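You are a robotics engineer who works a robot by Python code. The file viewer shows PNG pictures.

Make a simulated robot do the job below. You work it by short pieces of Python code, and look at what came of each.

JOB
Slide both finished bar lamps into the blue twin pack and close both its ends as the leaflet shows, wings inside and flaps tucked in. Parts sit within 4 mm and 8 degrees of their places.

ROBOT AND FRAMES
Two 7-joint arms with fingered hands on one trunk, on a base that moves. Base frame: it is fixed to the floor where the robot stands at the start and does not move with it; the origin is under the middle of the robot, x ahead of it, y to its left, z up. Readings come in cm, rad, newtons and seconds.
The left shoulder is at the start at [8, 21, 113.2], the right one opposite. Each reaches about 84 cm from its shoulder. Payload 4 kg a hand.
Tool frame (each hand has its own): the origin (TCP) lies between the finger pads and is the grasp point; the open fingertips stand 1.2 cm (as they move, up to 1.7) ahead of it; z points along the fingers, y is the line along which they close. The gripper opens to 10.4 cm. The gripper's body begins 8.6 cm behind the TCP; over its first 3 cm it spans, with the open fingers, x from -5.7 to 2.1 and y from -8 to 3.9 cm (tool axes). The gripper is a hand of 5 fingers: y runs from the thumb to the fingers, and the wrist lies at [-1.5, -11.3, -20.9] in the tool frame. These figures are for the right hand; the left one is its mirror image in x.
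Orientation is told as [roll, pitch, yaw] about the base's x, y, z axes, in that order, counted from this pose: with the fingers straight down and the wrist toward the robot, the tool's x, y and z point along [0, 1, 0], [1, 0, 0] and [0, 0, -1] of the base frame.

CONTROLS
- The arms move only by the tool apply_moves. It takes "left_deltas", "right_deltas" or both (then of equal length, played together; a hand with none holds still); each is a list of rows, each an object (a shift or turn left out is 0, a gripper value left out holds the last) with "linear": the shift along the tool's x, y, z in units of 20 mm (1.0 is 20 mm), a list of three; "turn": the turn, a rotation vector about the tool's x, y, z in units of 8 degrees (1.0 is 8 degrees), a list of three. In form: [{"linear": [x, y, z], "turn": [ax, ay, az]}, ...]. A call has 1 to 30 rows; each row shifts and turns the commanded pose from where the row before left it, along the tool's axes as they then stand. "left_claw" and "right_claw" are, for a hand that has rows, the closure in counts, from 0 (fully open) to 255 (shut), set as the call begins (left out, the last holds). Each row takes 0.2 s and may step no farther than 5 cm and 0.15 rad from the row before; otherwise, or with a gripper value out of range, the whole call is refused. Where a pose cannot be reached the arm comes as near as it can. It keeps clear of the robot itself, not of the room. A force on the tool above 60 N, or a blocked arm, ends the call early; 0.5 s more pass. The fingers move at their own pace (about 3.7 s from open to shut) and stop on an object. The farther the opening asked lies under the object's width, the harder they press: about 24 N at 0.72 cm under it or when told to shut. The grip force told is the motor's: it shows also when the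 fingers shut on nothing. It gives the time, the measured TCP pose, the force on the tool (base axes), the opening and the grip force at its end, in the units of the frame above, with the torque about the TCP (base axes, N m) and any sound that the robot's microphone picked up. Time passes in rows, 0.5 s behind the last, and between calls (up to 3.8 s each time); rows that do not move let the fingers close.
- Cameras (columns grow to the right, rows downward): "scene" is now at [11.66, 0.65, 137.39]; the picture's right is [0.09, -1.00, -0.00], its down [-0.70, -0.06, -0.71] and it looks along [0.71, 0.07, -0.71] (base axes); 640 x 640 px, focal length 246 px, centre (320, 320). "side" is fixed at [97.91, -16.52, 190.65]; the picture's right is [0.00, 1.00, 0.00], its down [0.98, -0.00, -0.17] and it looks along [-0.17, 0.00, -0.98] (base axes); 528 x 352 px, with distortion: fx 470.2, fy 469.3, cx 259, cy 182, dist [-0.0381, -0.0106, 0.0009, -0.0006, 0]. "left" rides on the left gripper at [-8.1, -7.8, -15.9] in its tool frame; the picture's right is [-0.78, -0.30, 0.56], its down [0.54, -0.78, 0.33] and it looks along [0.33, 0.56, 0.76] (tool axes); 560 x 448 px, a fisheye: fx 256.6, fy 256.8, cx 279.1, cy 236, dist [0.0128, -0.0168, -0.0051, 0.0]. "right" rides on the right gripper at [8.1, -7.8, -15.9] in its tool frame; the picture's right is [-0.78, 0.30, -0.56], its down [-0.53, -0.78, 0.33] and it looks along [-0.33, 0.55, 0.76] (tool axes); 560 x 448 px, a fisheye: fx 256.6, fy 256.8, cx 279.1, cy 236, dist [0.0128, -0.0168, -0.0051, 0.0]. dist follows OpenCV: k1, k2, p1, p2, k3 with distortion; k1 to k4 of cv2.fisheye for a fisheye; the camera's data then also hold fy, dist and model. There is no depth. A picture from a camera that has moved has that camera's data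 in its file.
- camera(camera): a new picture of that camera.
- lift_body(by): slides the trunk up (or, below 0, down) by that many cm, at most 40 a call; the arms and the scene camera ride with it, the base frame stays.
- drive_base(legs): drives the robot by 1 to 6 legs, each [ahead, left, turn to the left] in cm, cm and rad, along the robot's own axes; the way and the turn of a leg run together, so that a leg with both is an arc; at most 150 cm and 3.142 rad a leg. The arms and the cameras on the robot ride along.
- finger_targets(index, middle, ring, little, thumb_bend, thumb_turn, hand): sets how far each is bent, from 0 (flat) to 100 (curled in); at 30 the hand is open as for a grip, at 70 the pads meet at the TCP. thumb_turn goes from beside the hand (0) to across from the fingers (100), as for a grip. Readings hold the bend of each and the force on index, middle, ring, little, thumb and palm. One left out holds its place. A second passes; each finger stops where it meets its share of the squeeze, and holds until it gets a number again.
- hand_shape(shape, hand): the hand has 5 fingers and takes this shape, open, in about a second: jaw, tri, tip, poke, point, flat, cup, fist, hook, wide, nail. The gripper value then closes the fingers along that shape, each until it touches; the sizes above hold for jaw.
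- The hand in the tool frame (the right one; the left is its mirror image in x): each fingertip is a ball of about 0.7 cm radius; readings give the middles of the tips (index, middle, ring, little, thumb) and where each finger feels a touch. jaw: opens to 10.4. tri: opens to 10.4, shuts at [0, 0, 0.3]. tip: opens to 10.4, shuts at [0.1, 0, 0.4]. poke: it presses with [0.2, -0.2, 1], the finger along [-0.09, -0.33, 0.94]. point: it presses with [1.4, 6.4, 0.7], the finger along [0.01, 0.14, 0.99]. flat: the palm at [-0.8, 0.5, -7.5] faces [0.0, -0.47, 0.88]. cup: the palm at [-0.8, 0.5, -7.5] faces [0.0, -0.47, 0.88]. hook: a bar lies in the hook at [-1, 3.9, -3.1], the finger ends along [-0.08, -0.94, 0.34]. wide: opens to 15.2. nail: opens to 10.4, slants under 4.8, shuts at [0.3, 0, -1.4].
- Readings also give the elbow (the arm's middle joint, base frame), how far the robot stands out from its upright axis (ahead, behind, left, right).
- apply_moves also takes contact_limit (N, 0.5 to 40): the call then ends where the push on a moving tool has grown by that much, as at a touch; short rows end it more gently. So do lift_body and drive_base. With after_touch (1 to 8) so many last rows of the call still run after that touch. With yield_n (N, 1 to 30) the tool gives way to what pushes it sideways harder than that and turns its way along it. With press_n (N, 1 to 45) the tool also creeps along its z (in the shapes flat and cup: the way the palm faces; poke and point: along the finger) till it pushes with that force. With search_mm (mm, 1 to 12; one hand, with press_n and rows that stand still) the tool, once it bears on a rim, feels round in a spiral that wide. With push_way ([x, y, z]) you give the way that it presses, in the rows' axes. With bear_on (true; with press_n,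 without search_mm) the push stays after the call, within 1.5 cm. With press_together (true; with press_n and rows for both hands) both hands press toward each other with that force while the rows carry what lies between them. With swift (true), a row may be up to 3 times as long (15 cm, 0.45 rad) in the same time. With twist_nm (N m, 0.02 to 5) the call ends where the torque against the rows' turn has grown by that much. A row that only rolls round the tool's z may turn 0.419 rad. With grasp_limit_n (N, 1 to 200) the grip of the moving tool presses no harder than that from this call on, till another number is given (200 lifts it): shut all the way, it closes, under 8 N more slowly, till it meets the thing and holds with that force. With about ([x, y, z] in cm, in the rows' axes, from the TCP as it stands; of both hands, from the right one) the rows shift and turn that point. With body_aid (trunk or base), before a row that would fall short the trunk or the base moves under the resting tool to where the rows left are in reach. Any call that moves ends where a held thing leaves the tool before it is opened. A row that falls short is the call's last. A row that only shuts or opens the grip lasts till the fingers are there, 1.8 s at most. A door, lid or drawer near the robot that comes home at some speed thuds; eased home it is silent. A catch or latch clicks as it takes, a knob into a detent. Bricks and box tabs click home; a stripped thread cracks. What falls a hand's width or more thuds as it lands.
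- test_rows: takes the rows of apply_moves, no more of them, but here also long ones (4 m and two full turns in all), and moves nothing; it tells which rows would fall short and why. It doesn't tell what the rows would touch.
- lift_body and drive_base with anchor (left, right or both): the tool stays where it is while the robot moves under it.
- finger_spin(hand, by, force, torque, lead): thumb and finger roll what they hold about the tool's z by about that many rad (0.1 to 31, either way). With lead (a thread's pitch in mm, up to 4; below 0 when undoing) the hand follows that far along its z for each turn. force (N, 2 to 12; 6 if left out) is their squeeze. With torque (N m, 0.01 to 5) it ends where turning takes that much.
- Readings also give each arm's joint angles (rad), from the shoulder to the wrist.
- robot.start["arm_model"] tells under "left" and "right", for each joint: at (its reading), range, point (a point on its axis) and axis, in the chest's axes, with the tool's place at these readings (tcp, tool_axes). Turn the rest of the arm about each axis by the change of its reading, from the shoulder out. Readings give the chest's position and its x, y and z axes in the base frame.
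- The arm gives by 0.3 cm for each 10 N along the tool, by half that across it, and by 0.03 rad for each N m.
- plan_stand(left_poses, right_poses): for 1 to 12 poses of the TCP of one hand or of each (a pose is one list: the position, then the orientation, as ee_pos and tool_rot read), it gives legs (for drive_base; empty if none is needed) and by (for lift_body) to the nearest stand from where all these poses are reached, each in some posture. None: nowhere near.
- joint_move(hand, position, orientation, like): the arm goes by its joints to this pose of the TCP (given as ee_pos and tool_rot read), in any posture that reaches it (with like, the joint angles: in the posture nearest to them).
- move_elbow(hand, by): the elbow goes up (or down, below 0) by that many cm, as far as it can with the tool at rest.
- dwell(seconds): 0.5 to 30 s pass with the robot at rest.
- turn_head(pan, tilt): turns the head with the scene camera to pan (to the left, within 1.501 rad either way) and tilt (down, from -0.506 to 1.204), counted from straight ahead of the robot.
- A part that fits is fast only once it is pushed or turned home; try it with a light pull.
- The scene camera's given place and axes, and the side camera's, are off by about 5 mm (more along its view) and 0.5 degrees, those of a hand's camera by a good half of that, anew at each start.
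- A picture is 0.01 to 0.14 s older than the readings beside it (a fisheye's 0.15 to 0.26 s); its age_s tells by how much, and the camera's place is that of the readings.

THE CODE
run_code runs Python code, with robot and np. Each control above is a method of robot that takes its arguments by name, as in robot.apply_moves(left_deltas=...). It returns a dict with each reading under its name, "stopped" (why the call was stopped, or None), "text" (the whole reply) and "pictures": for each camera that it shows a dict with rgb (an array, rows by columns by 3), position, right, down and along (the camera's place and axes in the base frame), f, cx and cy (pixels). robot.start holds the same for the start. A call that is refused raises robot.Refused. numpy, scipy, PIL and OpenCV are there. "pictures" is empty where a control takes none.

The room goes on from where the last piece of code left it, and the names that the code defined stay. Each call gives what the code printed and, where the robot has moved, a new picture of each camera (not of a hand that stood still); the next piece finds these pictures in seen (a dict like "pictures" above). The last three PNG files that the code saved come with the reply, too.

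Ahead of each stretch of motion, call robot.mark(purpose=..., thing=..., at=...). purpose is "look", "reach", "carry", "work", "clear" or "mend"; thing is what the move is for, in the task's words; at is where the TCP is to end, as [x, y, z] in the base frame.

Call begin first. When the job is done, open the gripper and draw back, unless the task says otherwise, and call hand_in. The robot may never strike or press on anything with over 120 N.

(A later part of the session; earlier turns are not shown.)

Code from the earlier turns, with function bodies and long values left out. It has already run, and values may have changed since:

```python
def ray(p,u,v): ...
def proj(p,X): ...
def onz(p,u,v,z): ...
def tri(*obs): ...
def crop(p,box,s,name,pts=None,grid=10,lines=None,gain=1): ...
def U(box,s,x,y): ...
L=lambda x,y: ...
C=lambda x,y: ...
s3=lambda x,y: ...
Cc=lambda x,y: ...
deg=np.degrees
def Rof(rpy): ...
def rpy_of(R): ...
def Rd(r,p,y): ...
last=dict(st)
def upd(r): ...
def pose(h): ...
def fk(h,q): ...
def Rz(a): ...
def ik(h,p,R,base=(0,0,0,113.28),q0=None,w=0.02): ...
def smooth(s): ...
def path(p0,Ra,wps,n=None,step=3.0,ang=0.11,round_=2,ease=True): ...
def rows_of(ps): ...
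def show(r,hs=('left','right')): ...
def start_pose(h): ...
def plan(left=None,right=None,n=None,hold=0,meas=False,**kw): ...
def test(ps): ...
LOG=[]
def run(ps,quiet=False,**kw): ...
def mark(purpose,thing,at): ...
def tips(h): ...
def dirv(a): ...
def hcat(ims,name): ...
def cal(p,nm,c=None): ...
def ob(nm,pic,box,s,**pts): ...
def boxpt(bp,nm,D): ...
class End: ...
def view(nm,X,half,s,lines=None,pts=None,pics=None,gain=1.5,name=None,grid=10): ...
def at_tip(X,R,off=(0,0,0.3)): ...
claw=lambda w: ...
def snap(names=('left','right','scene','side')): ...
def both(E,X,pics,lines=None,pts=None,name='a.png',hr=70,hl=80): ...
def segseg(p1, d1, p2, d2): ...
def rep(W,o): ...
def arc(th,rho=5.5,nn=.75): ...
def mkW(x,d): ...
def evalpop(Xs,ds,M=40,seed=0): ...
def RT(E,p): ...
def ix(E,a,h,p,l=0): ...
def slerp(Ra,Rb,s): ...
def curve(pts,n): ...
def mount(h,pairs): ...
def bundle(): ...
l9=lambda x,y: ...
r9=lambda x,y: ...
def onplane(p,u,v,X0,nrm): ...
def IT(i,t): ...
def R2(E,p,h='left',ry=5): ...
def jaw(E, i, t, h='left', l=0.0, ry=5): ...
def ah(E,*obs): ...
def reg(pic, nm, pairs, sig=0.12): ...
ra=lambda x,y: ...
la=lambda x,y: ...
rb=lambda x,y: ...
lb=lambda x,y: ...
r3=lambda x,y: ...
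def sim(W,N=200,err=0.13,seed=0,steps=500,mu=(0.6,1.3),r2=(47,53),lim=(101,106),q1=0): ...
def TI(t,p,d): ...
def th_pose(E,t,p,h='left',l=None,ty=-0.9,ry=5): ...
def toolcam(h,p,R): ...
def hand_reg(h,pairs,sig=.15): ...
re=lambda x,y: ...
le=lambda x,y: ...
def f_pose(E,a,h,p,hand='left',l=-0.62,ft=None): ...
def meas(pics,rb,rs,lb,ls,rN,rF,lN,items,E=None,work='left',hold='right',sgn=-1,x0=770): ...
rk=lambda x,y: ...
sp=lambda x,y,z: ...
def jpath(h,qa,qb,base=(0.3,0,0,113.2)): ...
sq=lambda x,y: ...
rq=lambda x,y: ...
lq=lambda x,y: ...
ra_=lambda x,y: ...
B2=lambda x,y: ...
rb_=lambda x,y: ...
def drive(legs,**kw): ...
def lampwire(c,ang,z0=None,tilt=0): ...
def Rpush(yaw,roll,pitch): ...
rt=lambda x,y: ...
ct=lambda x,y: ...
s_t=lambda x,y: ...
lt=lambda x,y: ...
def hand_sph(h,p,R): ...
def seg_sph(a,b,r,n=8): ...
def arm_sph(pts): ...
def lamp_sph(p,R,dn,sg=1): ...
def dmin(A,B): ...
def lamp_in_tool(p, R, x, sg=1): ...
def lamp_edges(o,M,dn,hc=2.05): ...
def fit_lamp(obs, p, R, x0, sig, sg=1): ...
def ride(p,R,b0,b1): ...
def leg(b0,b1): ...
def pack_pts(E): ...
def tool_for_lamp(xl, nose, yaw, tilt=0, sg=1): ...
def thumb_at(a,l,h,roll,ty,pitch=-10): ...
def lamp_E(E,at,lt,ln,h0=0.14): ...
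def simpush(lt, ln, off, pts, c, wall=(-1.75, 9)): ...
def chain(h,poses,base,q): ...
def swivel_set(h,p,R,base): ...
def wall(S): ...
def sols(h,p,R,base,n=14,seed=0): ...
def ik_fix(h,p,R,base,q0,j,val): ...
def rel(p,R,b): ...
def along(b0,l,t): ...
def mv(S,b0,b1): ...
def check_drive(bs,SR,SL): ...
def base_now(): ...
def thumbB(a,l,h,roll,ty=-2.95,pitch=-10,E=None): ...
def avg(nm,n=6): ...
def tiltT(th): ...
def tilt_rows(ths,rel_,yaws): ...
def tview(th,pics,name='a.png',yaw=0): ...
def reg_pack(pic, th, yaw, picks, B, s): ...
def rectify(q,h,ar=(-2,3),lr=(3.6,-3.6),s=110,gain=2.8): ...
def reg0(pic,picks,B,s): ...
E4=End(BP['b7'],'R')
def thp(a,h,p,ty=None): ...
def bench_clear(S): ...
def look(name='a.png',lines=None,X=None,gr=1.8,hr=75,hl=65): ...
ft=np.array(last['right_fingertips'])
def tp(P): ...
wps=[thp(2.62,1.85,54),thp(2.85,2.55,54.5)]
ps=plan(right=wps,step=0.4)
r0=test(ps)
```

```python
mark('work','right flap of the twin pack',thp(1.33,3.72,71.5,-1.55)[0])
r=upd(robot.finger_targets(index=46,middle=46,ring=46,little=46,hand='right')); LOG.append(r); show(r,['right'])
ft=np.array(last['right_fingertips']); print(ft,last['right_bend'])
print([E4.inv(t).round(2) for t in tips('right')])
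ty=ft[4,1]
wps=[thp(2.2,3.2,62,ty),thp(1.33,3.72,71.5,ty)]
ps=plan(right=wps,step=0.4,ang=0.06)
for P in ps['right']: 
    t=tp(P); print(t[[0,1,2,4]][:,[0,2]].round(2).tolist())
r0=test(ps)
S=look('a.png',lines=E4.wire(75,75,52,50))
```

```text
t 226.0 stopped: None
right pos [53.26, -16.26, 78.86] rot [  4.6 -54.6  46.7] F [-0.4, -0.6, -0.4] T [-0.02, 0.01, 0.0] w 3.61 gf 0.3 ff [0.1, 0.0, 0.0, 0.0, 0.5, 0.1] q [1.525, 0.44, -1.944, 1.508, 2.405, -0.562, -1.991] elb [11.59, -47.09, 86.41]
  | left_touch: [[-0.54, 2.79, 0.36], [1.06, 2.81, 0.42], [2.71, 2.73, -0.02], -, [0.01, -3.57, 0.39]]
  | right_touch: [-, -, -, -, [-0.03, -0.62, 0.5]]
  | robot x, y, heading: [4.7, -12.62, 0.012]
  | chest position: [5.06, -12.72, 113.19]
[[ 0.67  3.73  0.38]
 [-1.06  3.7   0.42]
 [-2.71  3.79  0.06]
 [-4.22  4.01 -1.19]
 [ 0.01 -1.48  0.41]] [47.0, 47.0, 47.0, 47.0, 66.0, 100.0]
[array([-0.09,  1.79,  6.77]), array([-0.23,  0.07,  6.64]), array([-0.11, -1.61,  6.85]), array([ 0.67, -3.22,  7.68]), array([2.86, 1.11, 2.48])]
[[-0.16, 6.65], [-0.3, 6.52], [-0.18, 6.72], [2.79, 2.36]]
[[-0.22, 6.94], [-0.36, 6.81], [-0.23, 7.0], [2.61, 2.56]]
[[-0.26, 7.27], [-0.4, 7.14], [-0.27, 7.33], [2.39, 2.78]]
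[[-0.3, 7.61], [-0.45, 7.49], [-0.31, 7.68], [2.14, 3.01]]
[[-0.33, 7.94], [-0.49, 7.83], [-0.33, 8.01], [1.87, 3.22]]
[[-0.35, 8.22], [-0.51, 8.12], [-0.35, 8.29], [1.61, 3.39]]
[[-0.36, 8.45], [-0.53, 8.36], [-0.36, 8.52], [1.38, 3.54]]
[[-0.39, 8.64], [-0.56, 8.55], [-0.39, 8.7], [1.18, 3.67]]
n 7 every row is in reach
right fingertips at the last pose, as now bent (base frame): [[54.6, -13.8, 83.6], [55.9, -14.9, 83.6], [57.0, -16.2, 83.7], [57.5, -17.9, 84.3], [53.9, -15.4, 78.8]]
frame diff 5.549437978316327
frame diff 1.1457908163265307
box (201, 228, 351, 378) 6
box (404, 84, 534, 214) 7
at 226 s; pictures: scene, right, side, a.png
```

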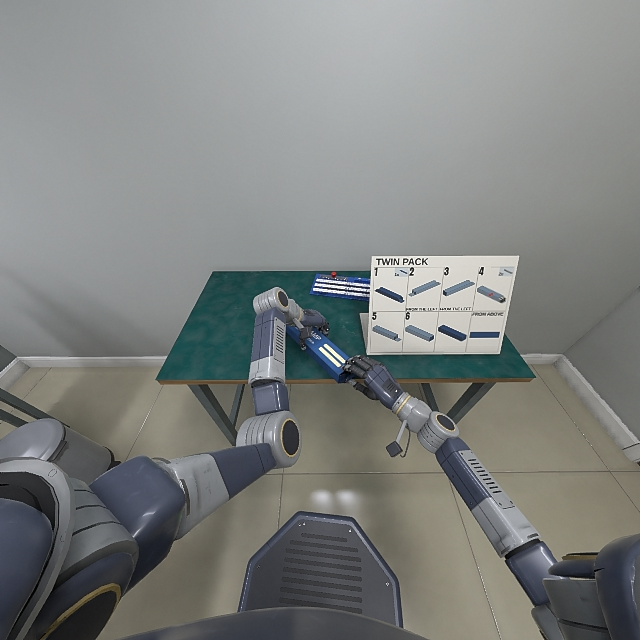

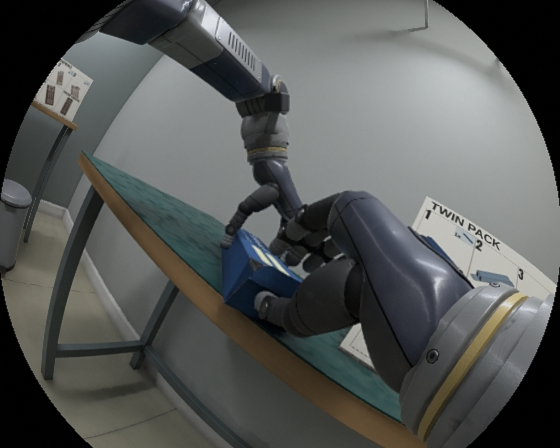

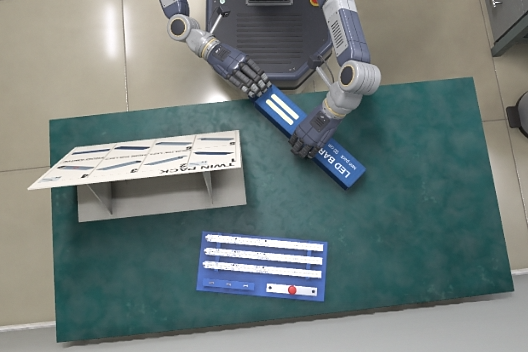

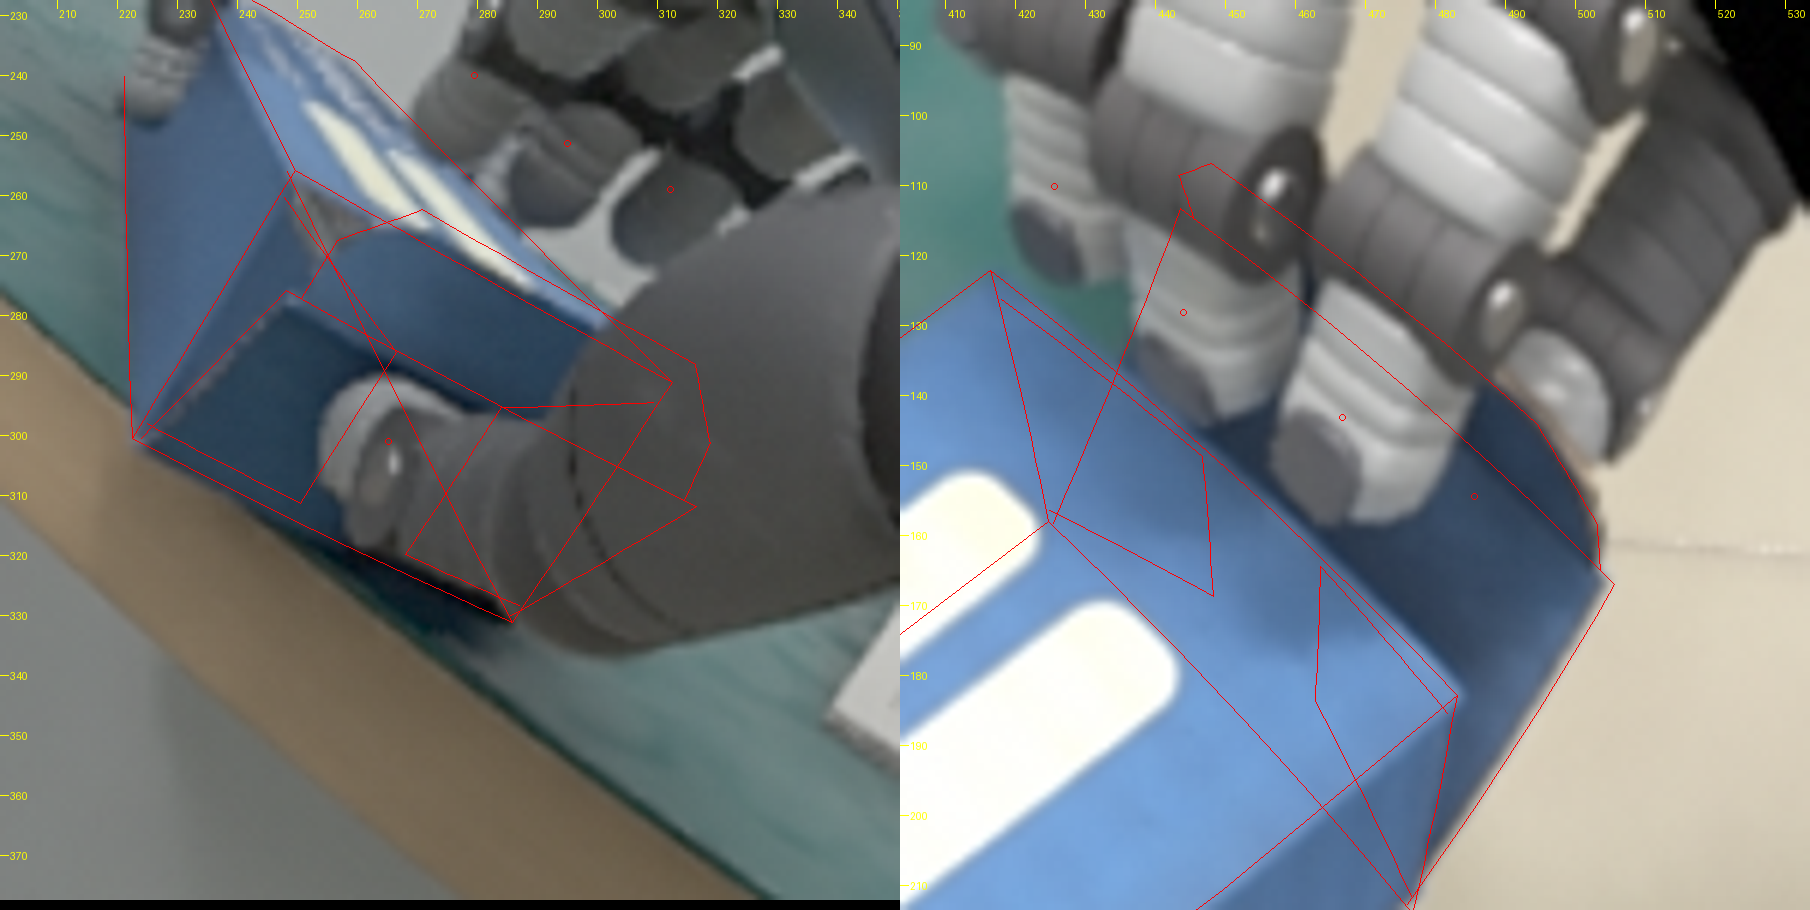

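```python
r=run(ps,contact_limit=6)
print([E4.inv(t).round(2) for t in tips('right')]); print(np.array(last['right_fingertips']))
S=look('a.png',lines=E4.wire(88,88,82,50),X=E4(1.0,0,3.5))
```

```text
right err [ 0.02  0.12 -0.01] [ 0.   -0.26  0.06]
t 228.3 stopped: None
right pos [54.13, -15.24, 80.13] rot [  4.4 -71.7  46.9] F [-0.4, -0.7, -0.2] T [-0.02, 0.02, 0.02] w 3.67 gf 0.1 ff [0.0, 0.1, 0.0, 0.0, 0.5, 0.1] q [1.485, 0.192, -1.703, 1.269, 2.478, -0.956, -2.253] elb [11.62, -39.63, 83.85]
  | left_touch: [[-0.62, 2.92, 0.39], [1.18, 2.87, 0.43], [2.69, 2.84, 0.02], -, [0.02, -3.64, 0.37]]
  | right_touch: [-, -, -, -, [-0.48, -1.39, 1.23]]
  | right joints allow a turn about the tool's z of: [0.349, -1.92]
  | robot x, y, heading: [4.7, -12.62, 0.012]
  | chest position: [5.06, -12.7, 113.19]
[array([-0.51,  1.81,  8.64]), array([-0.64,  0.07,  8.68]), array([-0.49, -1.54,  8.83]), array([ 0.47, -3.11,  9.33]), array([1.1 , 1.13, 3.85])]
[[ 0.62  3.75  0.4 ]
 [-1.13  3.82  0.36]
 [-2.71  3.91  0.03]
 [-4.19  4.08 -1.17]
 [-0.04 -1.3   0.32]]
frame diff 14.146483046343537
frame diff 3.3781555590986394
box (200, 239, 350, 389) 6
box (393, 84, 523, 214) 7
at 228 s; pictures: scene, right, side, a.png
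```

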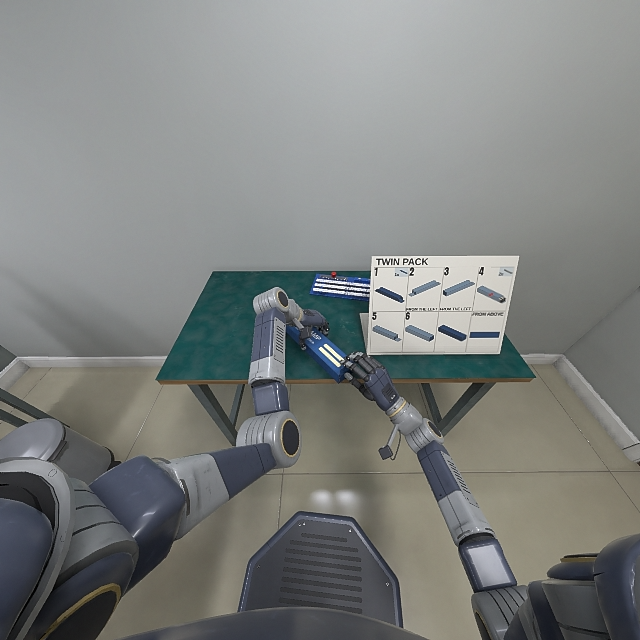

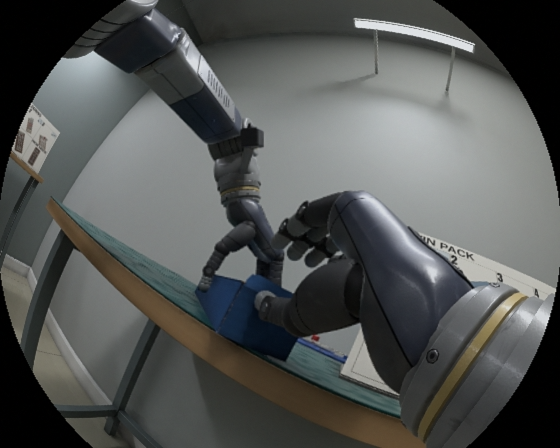

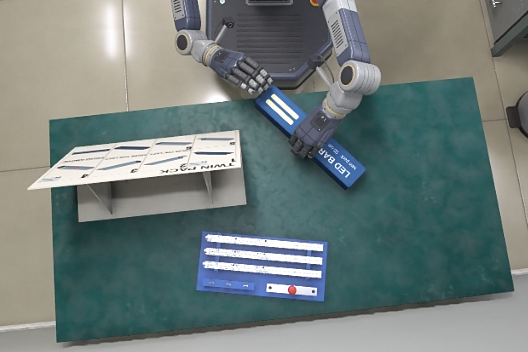

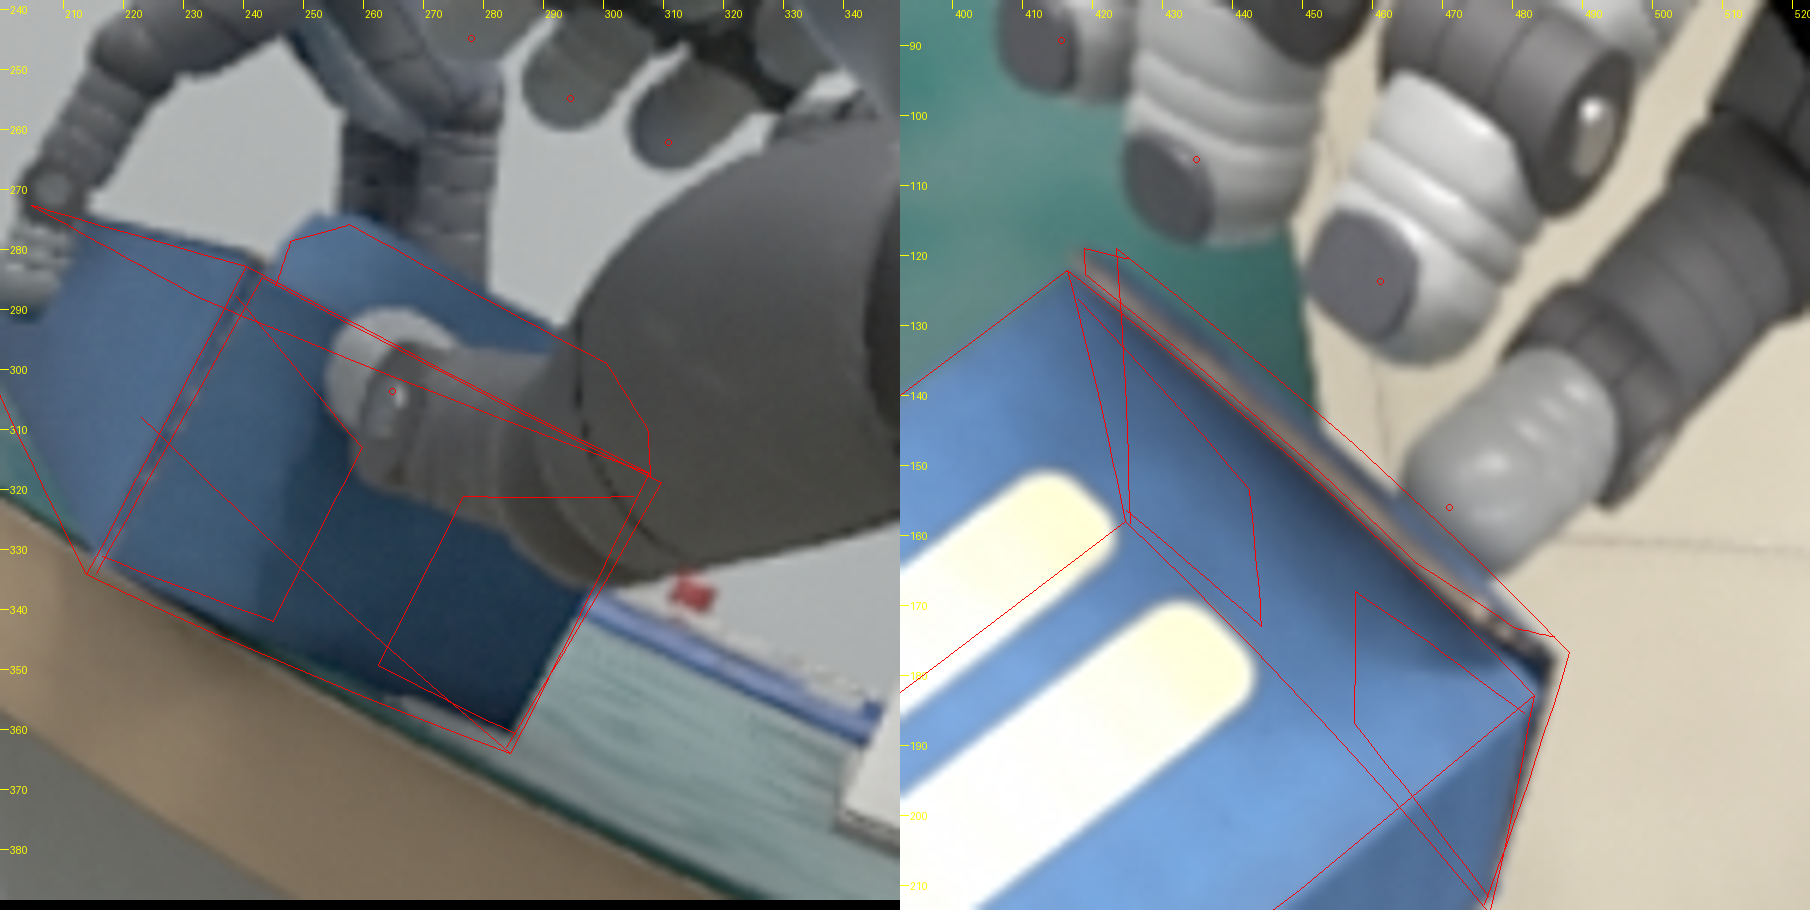

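```python
for i,r in enumerate(LOG):
    if 'left_bend' in r and r.get('t',0)<150 and i>15:
        f=np.array(r['left_fingertips'])
        print(i,r['t'],r['left_shape'],r['left_bend'],'mid',f[1,1:],'th',f[4,1:],'pitch',deg(r['left_tool_rot']).round(0),'ff',r['left_finger forces'])
print(last['right_bend'],last['right_shape'])
```

```text
16 43.8 fingers [46.0, 46.0, 46.0, 46.0, 64.0, 100.0] mid [3.79 0.39] th [-1.48  0.33] pitch [ -5. -65. -46.] ff [0.0, 0.0, 0.0, 0.1, 0.5, 0.0]
17 48.3 fingers [59.0, 60.0, 59.0, 46.0, 63.0, 100.0] mid [1.87 0.6 ] th [-1.68  0.21] pitch [ -5. -71. -46.] ff [0.0, 0.0, 0.1, 0.0, 0.4, 0.1]
18 51.5 fingers [70.0, 68.0, 70.0, 46.0, 63.0, 100.0] mid [0.92 0.34] th [-1.68  0.21] pitch [ -5. -60. -46.] ff [0.0, 2.2, 0.0, 0.1, 0.1, 0.1]
19 52.6 fingers [70.0, 70.0, 70.0, 46.0, 63.0, 100.0] mid [0.55 0.35] th [-1.68  0.21] pitch [ -5. -63. -46.] ff [0.1, 0.4, 0.1, 0.1, 0.0, 0.1]
20 54.4 fingers [70.0, 70.0, 70.0, 46.0, 63.0, 100.0] mid [0.79 0.26] th [-1.68  0.21] pitch [ -5. -56. -46.] ff [0.0, 1.2, 0.0, 0.1, 0.0, 0.1]
21 55.6 fingers [70.0, 70.0, 70.0, 46.0, 63.0, 100.0] mid [0.79 0.26] th [-1.68  0.21] pitch [ -5. -51. -46.] ff [0.0, 1.0, 0.0, 0.1, 0.1, 0.1]
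22 57.3 fingers [70.0, 70.0, 70.0, 46.0, 63.0, 100.0] mid [0.55 0.28] th [-2.    0.27] pitch [ -5. -58. -46.] ff [0.0, 0.1, 0.0, 0.0, 4.7, 0.1]
23 59.0 fingers [70.0, 70.0, 70.0, 46.0, 63.0, 100.0] mid [0.62 0.31] th [-1.66  0.3 ] pitch [ -4. -63. -46.] ff [0.3, 1.1, 0.0, 0.0, 0.0, 0.0]
24 60.1 fingers [69.0, 70.0, 70.0, 46.0, 63.0, 100.0] mid [0.83 0.4 ] th [-1.76  0.28] pitch [ -5. -75. -45.] ff [1.2, 0.9, 0.1, 0.0, 2.8, 0.0]
25 62.0 fingers [70.0, 71.0, 70.0, 46.0, 63.0, 100.0] mid [0.26 0.28] th [-1.68  0.36] pitch [ -5. -66. -45.] ff [0.0, 2.0, 0.1, 0.0, 0.6, 0.0]
26 65.4 fingers [55.0, 55.0, 54.0, 46.0, 62.0, 100.0] mid [2.65 0.37] th [-1.86  0.31] pitch [ -5. -65. -45.] ff [0.0, 0.0, 0.0, 0.1, 2.6, 0.1]
27 66.6 fingers [55.0, 54.0, 54.0, 46.0, 63.0, 100.0] mid [2.79 0.37] th [-1.7   0.36] pitch [ -5. -52. -46.] ff [0.0, 0.0, 0.1, 0.0, 0.1, 0.0]
28 70.5 jaw [33.0, 34.0, 33.0, 33.0, 34.0, 98.0] mid [5.32 0.36] th [-5.61  0.31] pitch [  0. -40.  -8.] ff [0.0, 0.1, 0.1, 0.1, 0.0, 0.0]
29 76.5 jaw [33.0, 34.0, 33.0, 33.0, 34.0, 98.0] mid [5.32 0.36] th [-5.61  0.31] pitch [ -0. -40.  -8.] ff [0.0, 0.0, 0.0, 0.0, 0.1, 0.0]
30 79.1 jaw [33.0, 34.0, 33.0, 33.0, 34.0, 98.0] mid [5.32 0.36] th [-5.61  0.31] pitch [ -0. -40.  -8.] ff [0.0, 0.0, 0.0, 0.0, 0.0, 0.1]
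31 84.0 jaw [33.0, 34.0, 33.0, 33.0, 34.0, 98.0] mid [5.32 0.36] th [-5.61  0.31] pitch [ -0. -40.  -8.] ff [0.1, 0.0, 0.0, 0.1, 0.0, 0.0]
32 87.9 jaw [33.0, 34.0, 33.0, 33.0, 34.0, 98.0] mid [5.32 0.36] th [-5.61  0.31] pitch [  0. -40.  -8.] ff [0.1, 0.0, 0.0, 0.1, 0.1, 0.0]
33 90.1 jaw [33.0, 34.0, 33.0, 33.0, 34.0, 98.0] mid [5.32 0.36] th [-5.61  0.31] pitch [  0. -40.  -8.] ff [0.0, 0.1, 0.0, 0.1, 0.0, 0.1]
34 91.8 jaw [33.0, 34.0, 33.0, 33.0, 34.0, 98.0] mid [5.32 0.36] th [-5.61  0.31] pitch [  0. -40.  -8.] ff [0.0, 0.0, 0.0, 0.0, 0.0, 0.0]
35 93.9 jaw [33.0, 34.0, 33.0, 33.0, 34.0, 98.0] mid [5.32 0.36] th [-5.61  0.31] pitch [  0. -40.  -8.] ff [0.0, 0.0, 0.1, 0.0, 0.0, 0.0]
36 95.3 jaw [33.0, 34.0, 33.0, 33.0, 34.0, 98.0] mid [5.32 0.36] th [-5.61  0.31] pitch [  0. -40.  -8.] ff [0.1, 0.1, 0.0, 0.0, 0.1, 0.0]
37 98.4 jaw [33.0, 34.0, 33.0, 33.0, 34.0, 98.0] mid [5.32 0.36] th [-5.61  0.31] pitch [  0. -40.  -8.] ff [0.0, 0.0, 0.1, 0.0, 0.0, 0.0]
38 101.6 jaw [33.0, 34.0, 33.0, 33.0, 34.0, 98.0] mid [5.32 0.36] th [-5.61  0.31] pitch [  0. -40.  -8.] ff [0.1, 0.0, 0.0, 0.1, 0.0, 0.1]
39 103.4 jaw [33.0, 34.0, 33.0, 33.0, 34.0, 98.0] mid [5.32 0.36] th [-5.61  0.31] pitch [  0. -40.  -8.] ff [0.0, 0.0, 0.0, 0.1, 0.1, 0.0]
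40 112.3 jaw [33.0, 34.0, 33.0, 33.0, 34.0, 98.0] mid [5.32 0.36] th [-5.61  0.31] pitch [  0.   0. -45.] ff [0.0, 0.1, 0.0, 0.0, 0.1, 0.1]
41 114.3 jaw [48.0, 48.0, 49.0, 44.0, 46.0, 99.0] mid [3.66 0.4 ] th [-3.93  0.32] pitch [  0.   0. -45.] ff [5.3, 2.3, 1.7, 0.0, 9.3, 0.1]
42 120.6 jaw [48.0, 48.0, 49.0, 44.0, 46.0, 100.0] mid [3.66 0.4 ] th [-3.8   0.28] pitch [ -0.  -0. -45.] ff [5.1, 2.5, 1.9, 0.1, 9.7, 0.0]
43 125.3 jaw [48.0, 48.0, 49.0, 44.0, 46.0, 99.0] mid [3.66 0.4 ] th [-3.8   0.28] pitch [ -0.   0. -45.] ff [4.8, 2.6, 2.0, 0.1, 9.5, 0.1]
44 128.4 jaw [48.0, 48.0, 49.0, 44.0, 46.0, 100.0] mid [3.66 0.4 ] th [-3.8   0.28] pitch [ -0.   0. -45.] ff [4.9, 2.6, 1.6, 0.0, 9.3, 0.0]
45 131.4 jaw [48.0, 48.0, 49.0, 44.0, 46.0, 100.0] mid [3.66 0.4 ] th [-3.8   0.28] pitch [ -0.   0. -45.] ff [5.0, 2.7, 1.8, 0.0, 9.4, 0.1]
46 134.7 jaw [35.0, 35.0, 35.0, 35.0, 35.0, 98.0] mid [5.29 0.38] th [-5.43  0.26] pitch [  0. -20. -39.] ff [0.1, 0.0, 0.1, 0.1, 0.1, 0.0]
47 146.3 jaw [35.0, 35.0, 35.0, 35.0, 35.0, 98.0] mid [5.29 0.38] th [-5.43  0.26] pitch [  0. -20.  44.] ff [0.0, 0.0, 0.1, 0.0, 0.0, 0.1]
48 149.0 jaw [35.0, 35.0, 35.0, 35.0, 35.0, 98.0] mid [5.29 0.38] th [-5.43  0.26] pitch [  0. -20.  44.] ff [0.1, 0.0, 0.0, 0.0, 0.0, 0.0]
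[46.0, 46.0, 46.0, 46.0, 67.0, 100.0] fingers
at 228 s; pictures: none, as the robot has not moved
```

```python
mark('work','tongue of the right flap',pose('right')[0])
r=upd(robot.finger_targets(index=67,middle=67,ring=67,hand='right')); LOG.append(r); show(r,['right'])
ft=np.array(last['right_fingertips']); print(ft,last['right_bend'])
print([E4.inv(t).round(2) for t in tips('right')])
S=look('a.png',lines=E4.wire(88,88,85,50),X=E4(1.0,0,3.5))
```

```text
t 229.6 stopped: None
right pos [54.13, -15.24, 80.13] rot [  4.3 -71.7  47. ] F [-0.4, -0.2, -0.5] T [0.02, 0.03, 0.01] w 1.39 gf 0.1 ff [0.0, 0.0, 0.0, 0.1, 0.3, 0.0] q [1.485, 0.192, -1.703, 1.269, 2.478, -0.956, -2.253] elb [11.62, -39.63, 83.85]
  | left_touch: [[-0.55, 2.96, 0.43], [1.13, 2.85, 0.32], [2.73, 2.77, -0.04], -, [-0.02, -3.61, 0.36]]
  | right_touch: [-, -, -, -, [-0.4, -1.19, 1.12]]
  | robot x, y, heading: [4.7, -12.62, 0.012]
  | chest position: [5.06, -12.7, 113.19]
[[ 0.76  1.52  0.51]
 [-1.14  1.61  0.47]
 [-2.82  1.57  0.1 ]
 [-4.37  4.14 -1.23]
 [-0.04 -1.3   0.32]] [63.0, 62.0, 63.0, 46.0, 67.0, 100.0]
[array([0.1 , 1.96, 6.49]), array([-0.05,  0.06,  6.54]), array([ 0.17, -1.65,  6.58]), array([ 0.49, -3.3 ,  9.4 ]), array([1.1 , 1.13, 3.85])]
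frame diff 1.047195206207483
frame diff 1.35906143707483
box (200, 239, 350, 389) 6
box (393, 84, 523, 214) 7
at 230 s; pictures: scene, right, side, a.png
```

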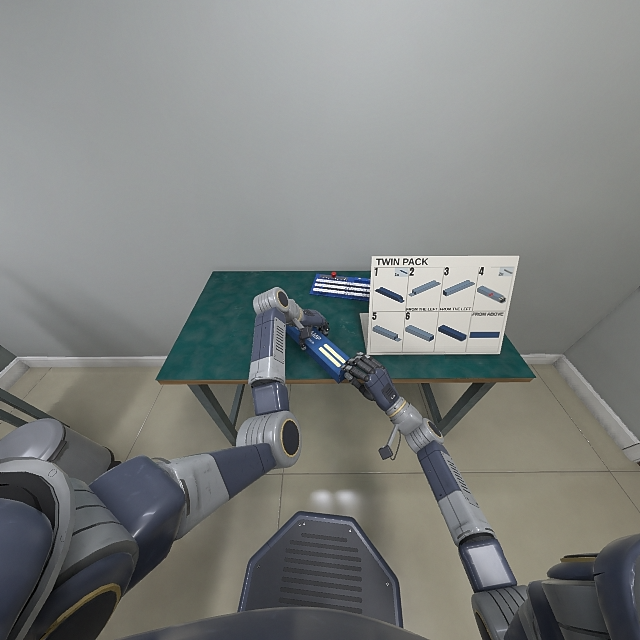

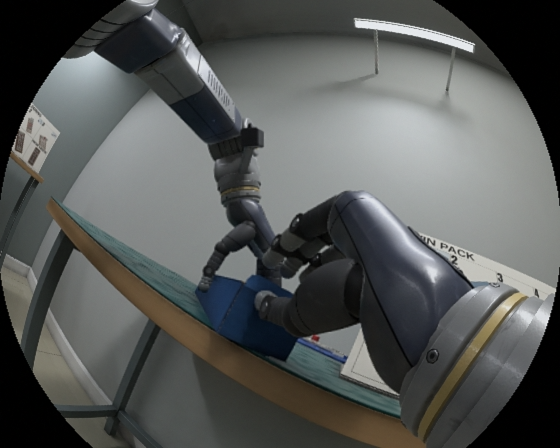

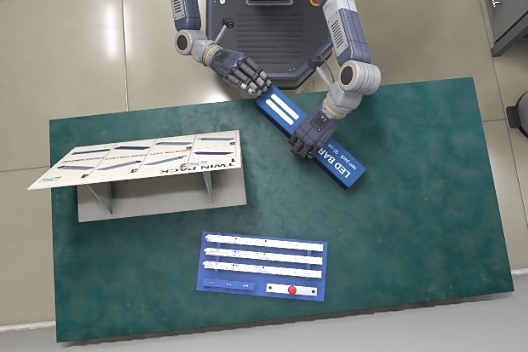

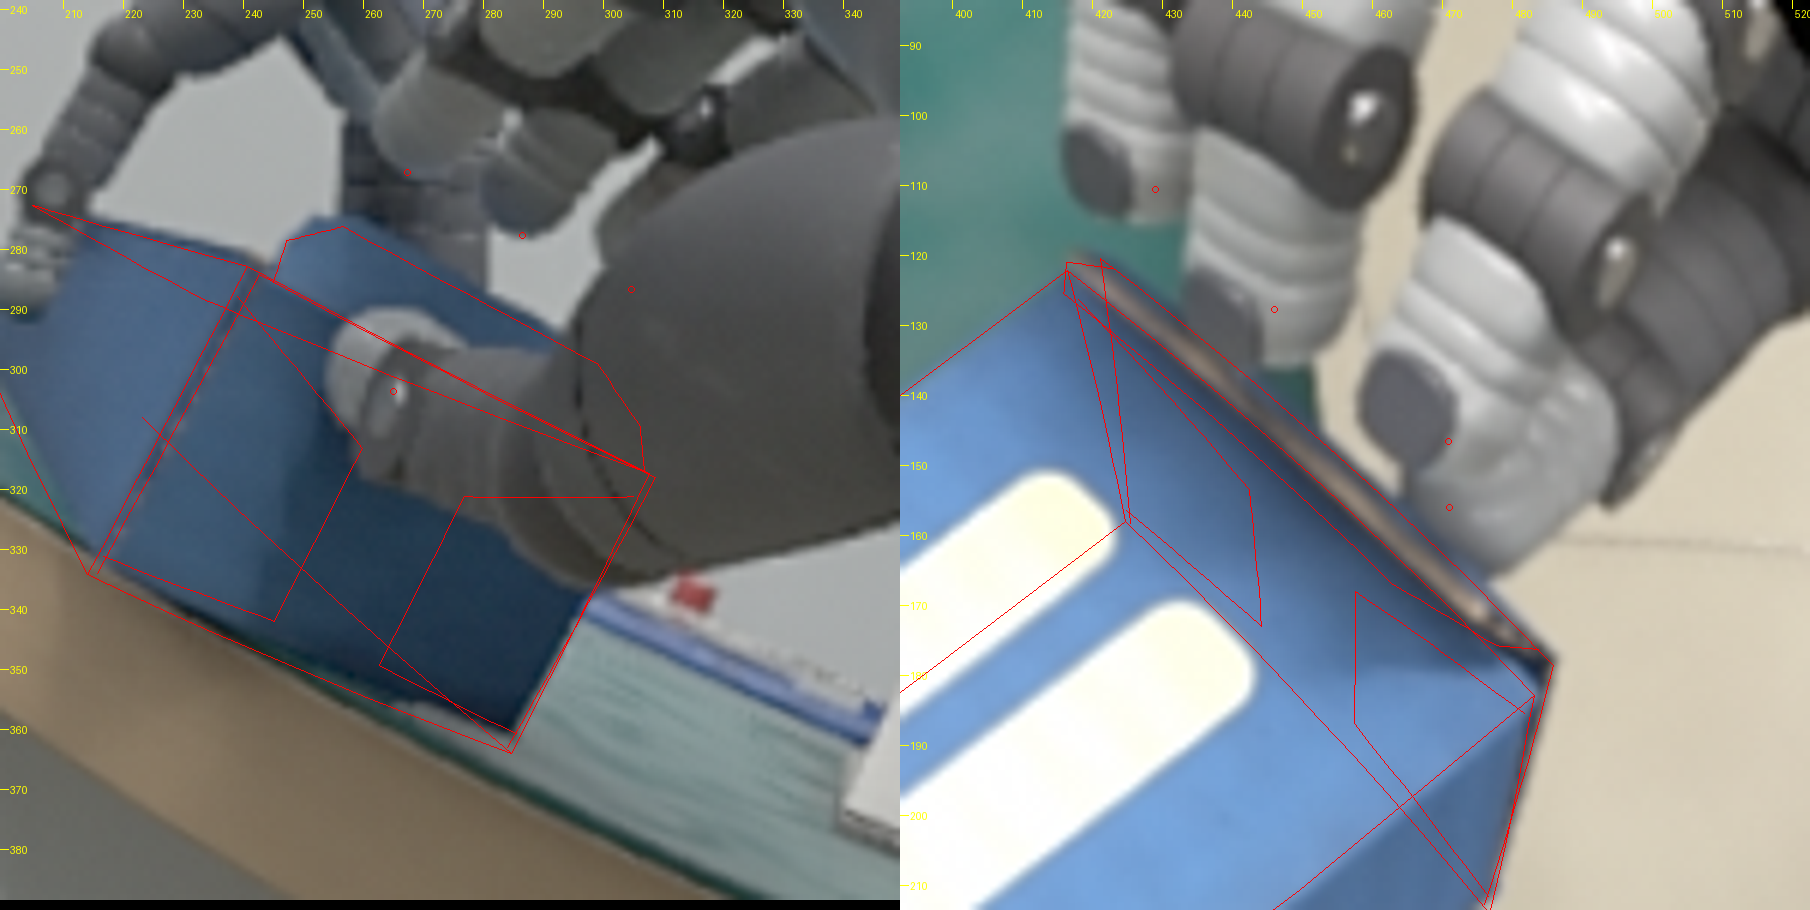

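```python
FTR=[-0.7,1.13,0.6]
def fp(a,h,p): return f_pose(E4,a,h,p,hand='right',l=0.62,ft=FTR)
ft=np.array([[0.6,1.0,0.4],[-1.12,1.0,0.37],[-2.7,1.05,0],[-4.3,4.1,-1.2],[-0.04,-1.33,0.3]])
wps=[fp(0.95,5.7,64),fp(1.08,5.15,56),fp(1.2,4.62,51)]
ps=plan(right=wps,step=0.3,ang=0.04)
for P in ps['right']: 
    t=tp(P); print(t[[0,1,2,4]][:,[0,2]].round(2).tolist(), t[[0,1,2,4],1].round(2))
r0=test(ps)
if r0['text'].startswith('every row'):
    mark('work','tongue of the right flap',wps[-1][0])
    r=run(ps,contact_limit=6)
    print([E4.inv(t).round(2) for t in tips('right')]); print(np.array(last['right_fingertips']),last['right_bend'])
    S=look('a.png',lines=E4.wire(75,75,56,103),X=E4(1.5,0,3.0))
```

```text
[[0.45, 6.04], [0.34, 6.0], [0.54, 6.12], [1.23, 3.85]] [ 1.71 -0.01 -1.61  1.06]
[[0.61, 5.98], [0.5, 5.94], [0.7, 6.07], [1.44, 3.8]] [ 1.75  0.03 -1.58  1.1 ]
[[0.79, 5.91], [0.68, 5.87], [0.88, 6.0], [1.69, 3.76]] [ 1.79  0.07 -1.54  1.14]
[[0.99, 5.83], [0.88, 5.78], [1.07, 5.92], [1.95, 3.71]] [ 1.83  0.12 -1.49  1.18]
[[1.17, 5.73], [1.06, 5.68], [1.25, 5.82], [2.21, 3.65]] [ 1.87  0.15 -1.45  1.22]
[[1.28, 5.61], [1.18, 5.56], [1.36, 5.71], [2.4, 3.57]] [ 1.89  0.17 -1.43  1.24]
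[[1.34, 5.48], [1.24, 5.42], [1.41, 5.58], [2.54, 3.48]] [ 1.9   0.18 -1.43  1.25]
[[1.38, 5.34], [1.28, 5.27], [1.45, 5.44], [2.65, 3.39]] [ 1.9   0.18 -1.42  1.25]
[[1.42, 5.18], [1.32, 5.12], [1.48, 5.29], [2.76, 3.28]] [ 1.9   0.18 -1.42  1.25]
[[1.45, 5.02], [1.36, 4.95], [1.51, 5.12], [2.86, 3.16]] [ 1.9   0.18 -1.42  1.25]
[[1.49, 4.86], [1.39, 4.79], [1.55, 4.97], [2.95, 3.04]] [ 1.9   0.18 -1.42  1.25]
[[1.52, 4.72], [1.43, 4.64], [1.58, 4.82], [3.03, 2.93]] [ 1.9   0.18 -1.42  1.25]
n 11 every row is in reach
right fingertips at the last pose, as now bent (base frame): [[53.3, -14.7, 80.0], [54.8, -15.8, 80.0], [55.9, -17.1, 80.2], [57.5, -17.8, 82.9], [52.6, -16.6, 77.9]]
right err [-0.06  0.07  0.08] [ 0.03 -0.29  0.15]
t 233.0 stopped: None
right pos [53.0, -16.12, 79.18] rot [  4.7 -51.2  46.6] F [-0.1, 0.3, 1.4] T [0.01, -0.02, 0.0] w 1.05 gf 1.8 ff [0.0, 1.6, 0.0, 0.1, 1.2, 0.1] q [1.499, 0.492, -1.96, 1.571, 2.332, -0.473, -1.869] elb [12.46, -48.87, 87.1]
  | left_touch: [[-0.57, 2.92, 0.37], [1.05, 2.71, 0.33], [2.72, 2.85, 0.0], -, [0.0, -3.58, 0.28]]
  | right_touch: [-, [-0.89, 0.68, 1.1], -, -, [-0.02, -0.65, 0.56]]
  | right joints allow a turn about the tool's z of: [2.793, -5.061]
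  | robot x, y, heading: [4.7, -12.62, 0.012]
  | chest position: [5.03, -12.71, 113.19]
[array([1.5 , 1.94, 4.9 ]), array([1.32, 0.26, 4.56]), array([ 1.53, -1.4 ,  4.95]), array([ 0.47, -3.09,  8.01]), array([3.07, 1.47, 2.93])]
[[ 0.55  1.09  0.35]
 [-1.15  0.93  0.55]
 [-2.77  1.09  0.  ]
 [-4.37  4.14 -1.23]
 [ 0.09 -1.43  0.32]] [66.0, 68.0, 67.0, 46.0, 66.0, 100.0]
frame diff 1.0323660714285714
frame diff 5.761807769982993
box (203, 225, 353, 375) 6
box (398, 85, 528, 215) 7
at 234 s; pictures: scene, right, side, a.png
```

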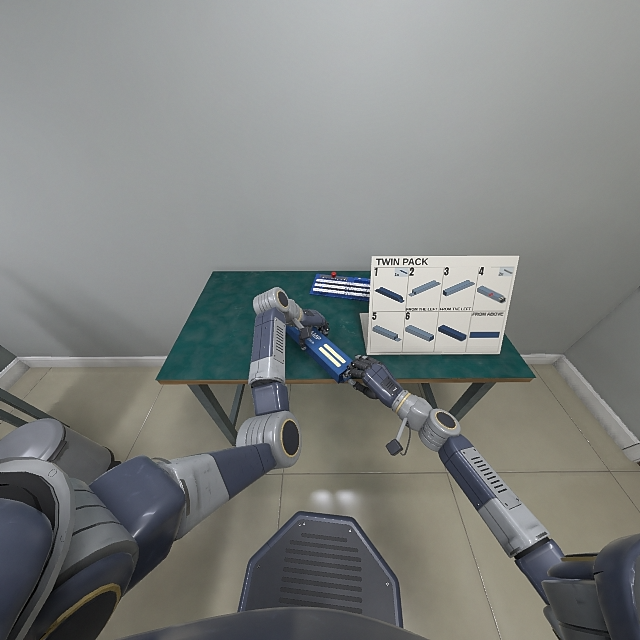

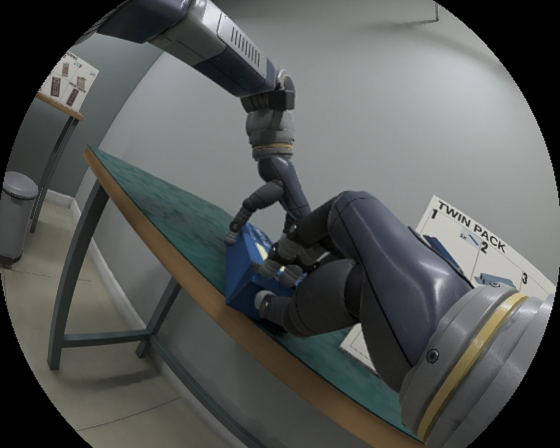

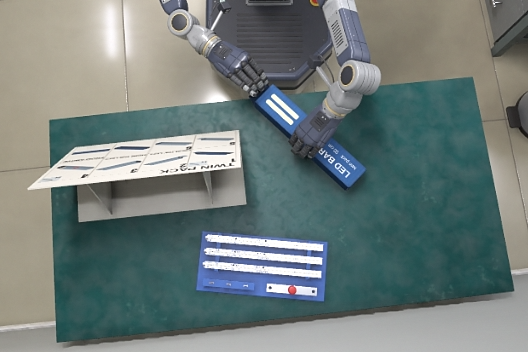

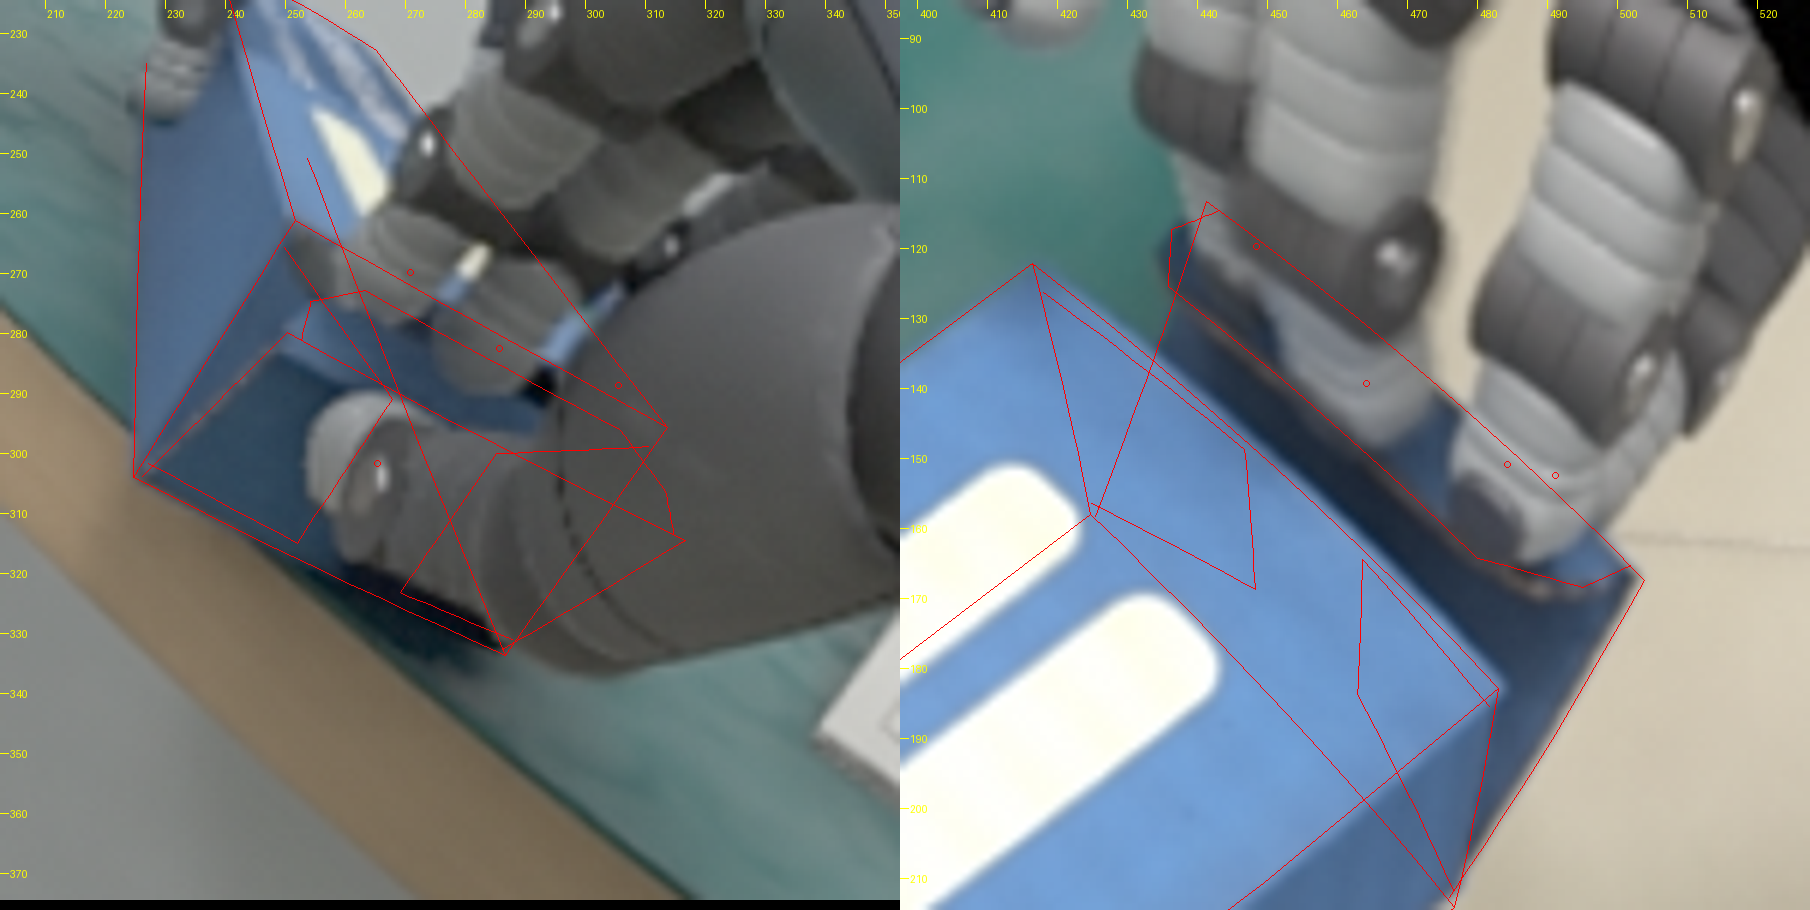

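```python
ft=np.array([[0.57,1.05,0.38],[-1.14,0.95,0.5],[-2.75,1.08,0],[-4.3,4.1,-1.2],[0.03,-1.38,0.3]])
wps=[fp(0.88,4.6,57),fp(0.62,4.62,63)]
ps=plan(right=wps,step=0.2,ang=0.04)
for P in ps['right']: 
    t=tp(P); print(t[[0,1,2,4]][:,[0,2]].round(2).tolist())
r0=test(ps)
if r0['text'].startswith('every row'):
    mark('work','tongue of the right flap',wps[-1][0])
    r=run(ps,contact_limit=6)
    print([E4.inv(t).round(2) for t in tips('right')]); print(np.array(last['right_fingertips']),last['right_bend'])
    S=look('a.png',lines=None,X=E4(1.0,0,3.5),hr=55,hl=55)
```

```text
[[1.51, 4.77], [1.36, 4.52], [1.56, 4.84], [3.06, 2.9]]
[[1.43, 4.75], [1.28, 4.51], [1.48, 4.83], [2.94, 2.85]]
[[1.34, 4.74], [1.19, 4.5], [1.4, 4.81], [2.8, 2.79]]
[[1.25, 4.72], [1.09, 4.49], [1.31, 4.8], [2.64, 2.73]]
[[1.16, 4.71], [0.99, 4.49], [1.22, 4.79], [2.48, 2.67]]
[[1.08, 4.71], [0.9, 4.49], [1.14, 4.78], [2.33, 2.62]]
[[1.01, 4.71], [0.82, 4.49], [1.08, 4.77], [2.19, 2.58]]
[[0.95, 4.7], [0.76, 4.49], [1.02, 4.77], [2.08, 2.55]]
n 7 every row is in reach
right fingertips at the last pose, as now bent (base frame): [[53.6, -14.6, 79.7], [55.1, -15.6, 80.0], [56.0, -17.1, 79.8], [57.4, -17.9, 82.9], [53.2, -15.9, 77.6]]
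right err [-0.04  0.05  0.03] [-0.04 -0.08  0.11]
t 235.4 stopped: None
right pos [53.5, -15.63, 78.88] rot [  4.8 -63.   46.5] F [-0.4, 0.3, 0.9] T [0.0, 0.02, 0.02] w 0.84 gf 1.6 ff [0.4, 1.0, 0.0, 0.1, 1.3, 0.0] q [1.613, 0.274, -1.892, 1.381, 2.407, -0.785, -2.133] elb [10.52, -42.03, 84.23]
  | left_touch: [[-0.61, 2.87, 0.4], [1.09, 2.84, 0.37], [2.69, 2.73, -0.03], -, [0.0, -3.61, 0.23]]
  | right_touch: [[0.59, 0.39, 0.68], [-1.23, 0.57, 0.66], -, -, [0.02, -0.84, 0.79]]
  | right joints allow a turn about the tool's z of: [0.349, -5.236]
  | robot x, y, heading: [4.7, -12.62, 0.012]
  | chest position: [5.02, -12.71, 113.19]
[array([1.  , 1.99, 4.67]), array([0.8 , 0.34, 4.62]), array([ 0.94, -1.44,  4.82]), array([ 0.58, -3.12,  8.02]), array([2.07, 1.38, 2.63])]
[[ 0.62  0.97  0.36]
 [-1.04  1.02  0.41]
 [-2.79  1.13  0.04]
 [-4.37  4.14 -1.23]
 [ 0.02 -1.33  0.28]] [69.0, 67.0, 67.0, 46.0, 66.0, 100.0]
frame diff 8.918079028486394
frame diff 5.835970716411564
box (225, 241, 335, 351) 8
box (403, 94, 513, 204) 8
at 236 s; pictures: scene, right, side, a.png
```

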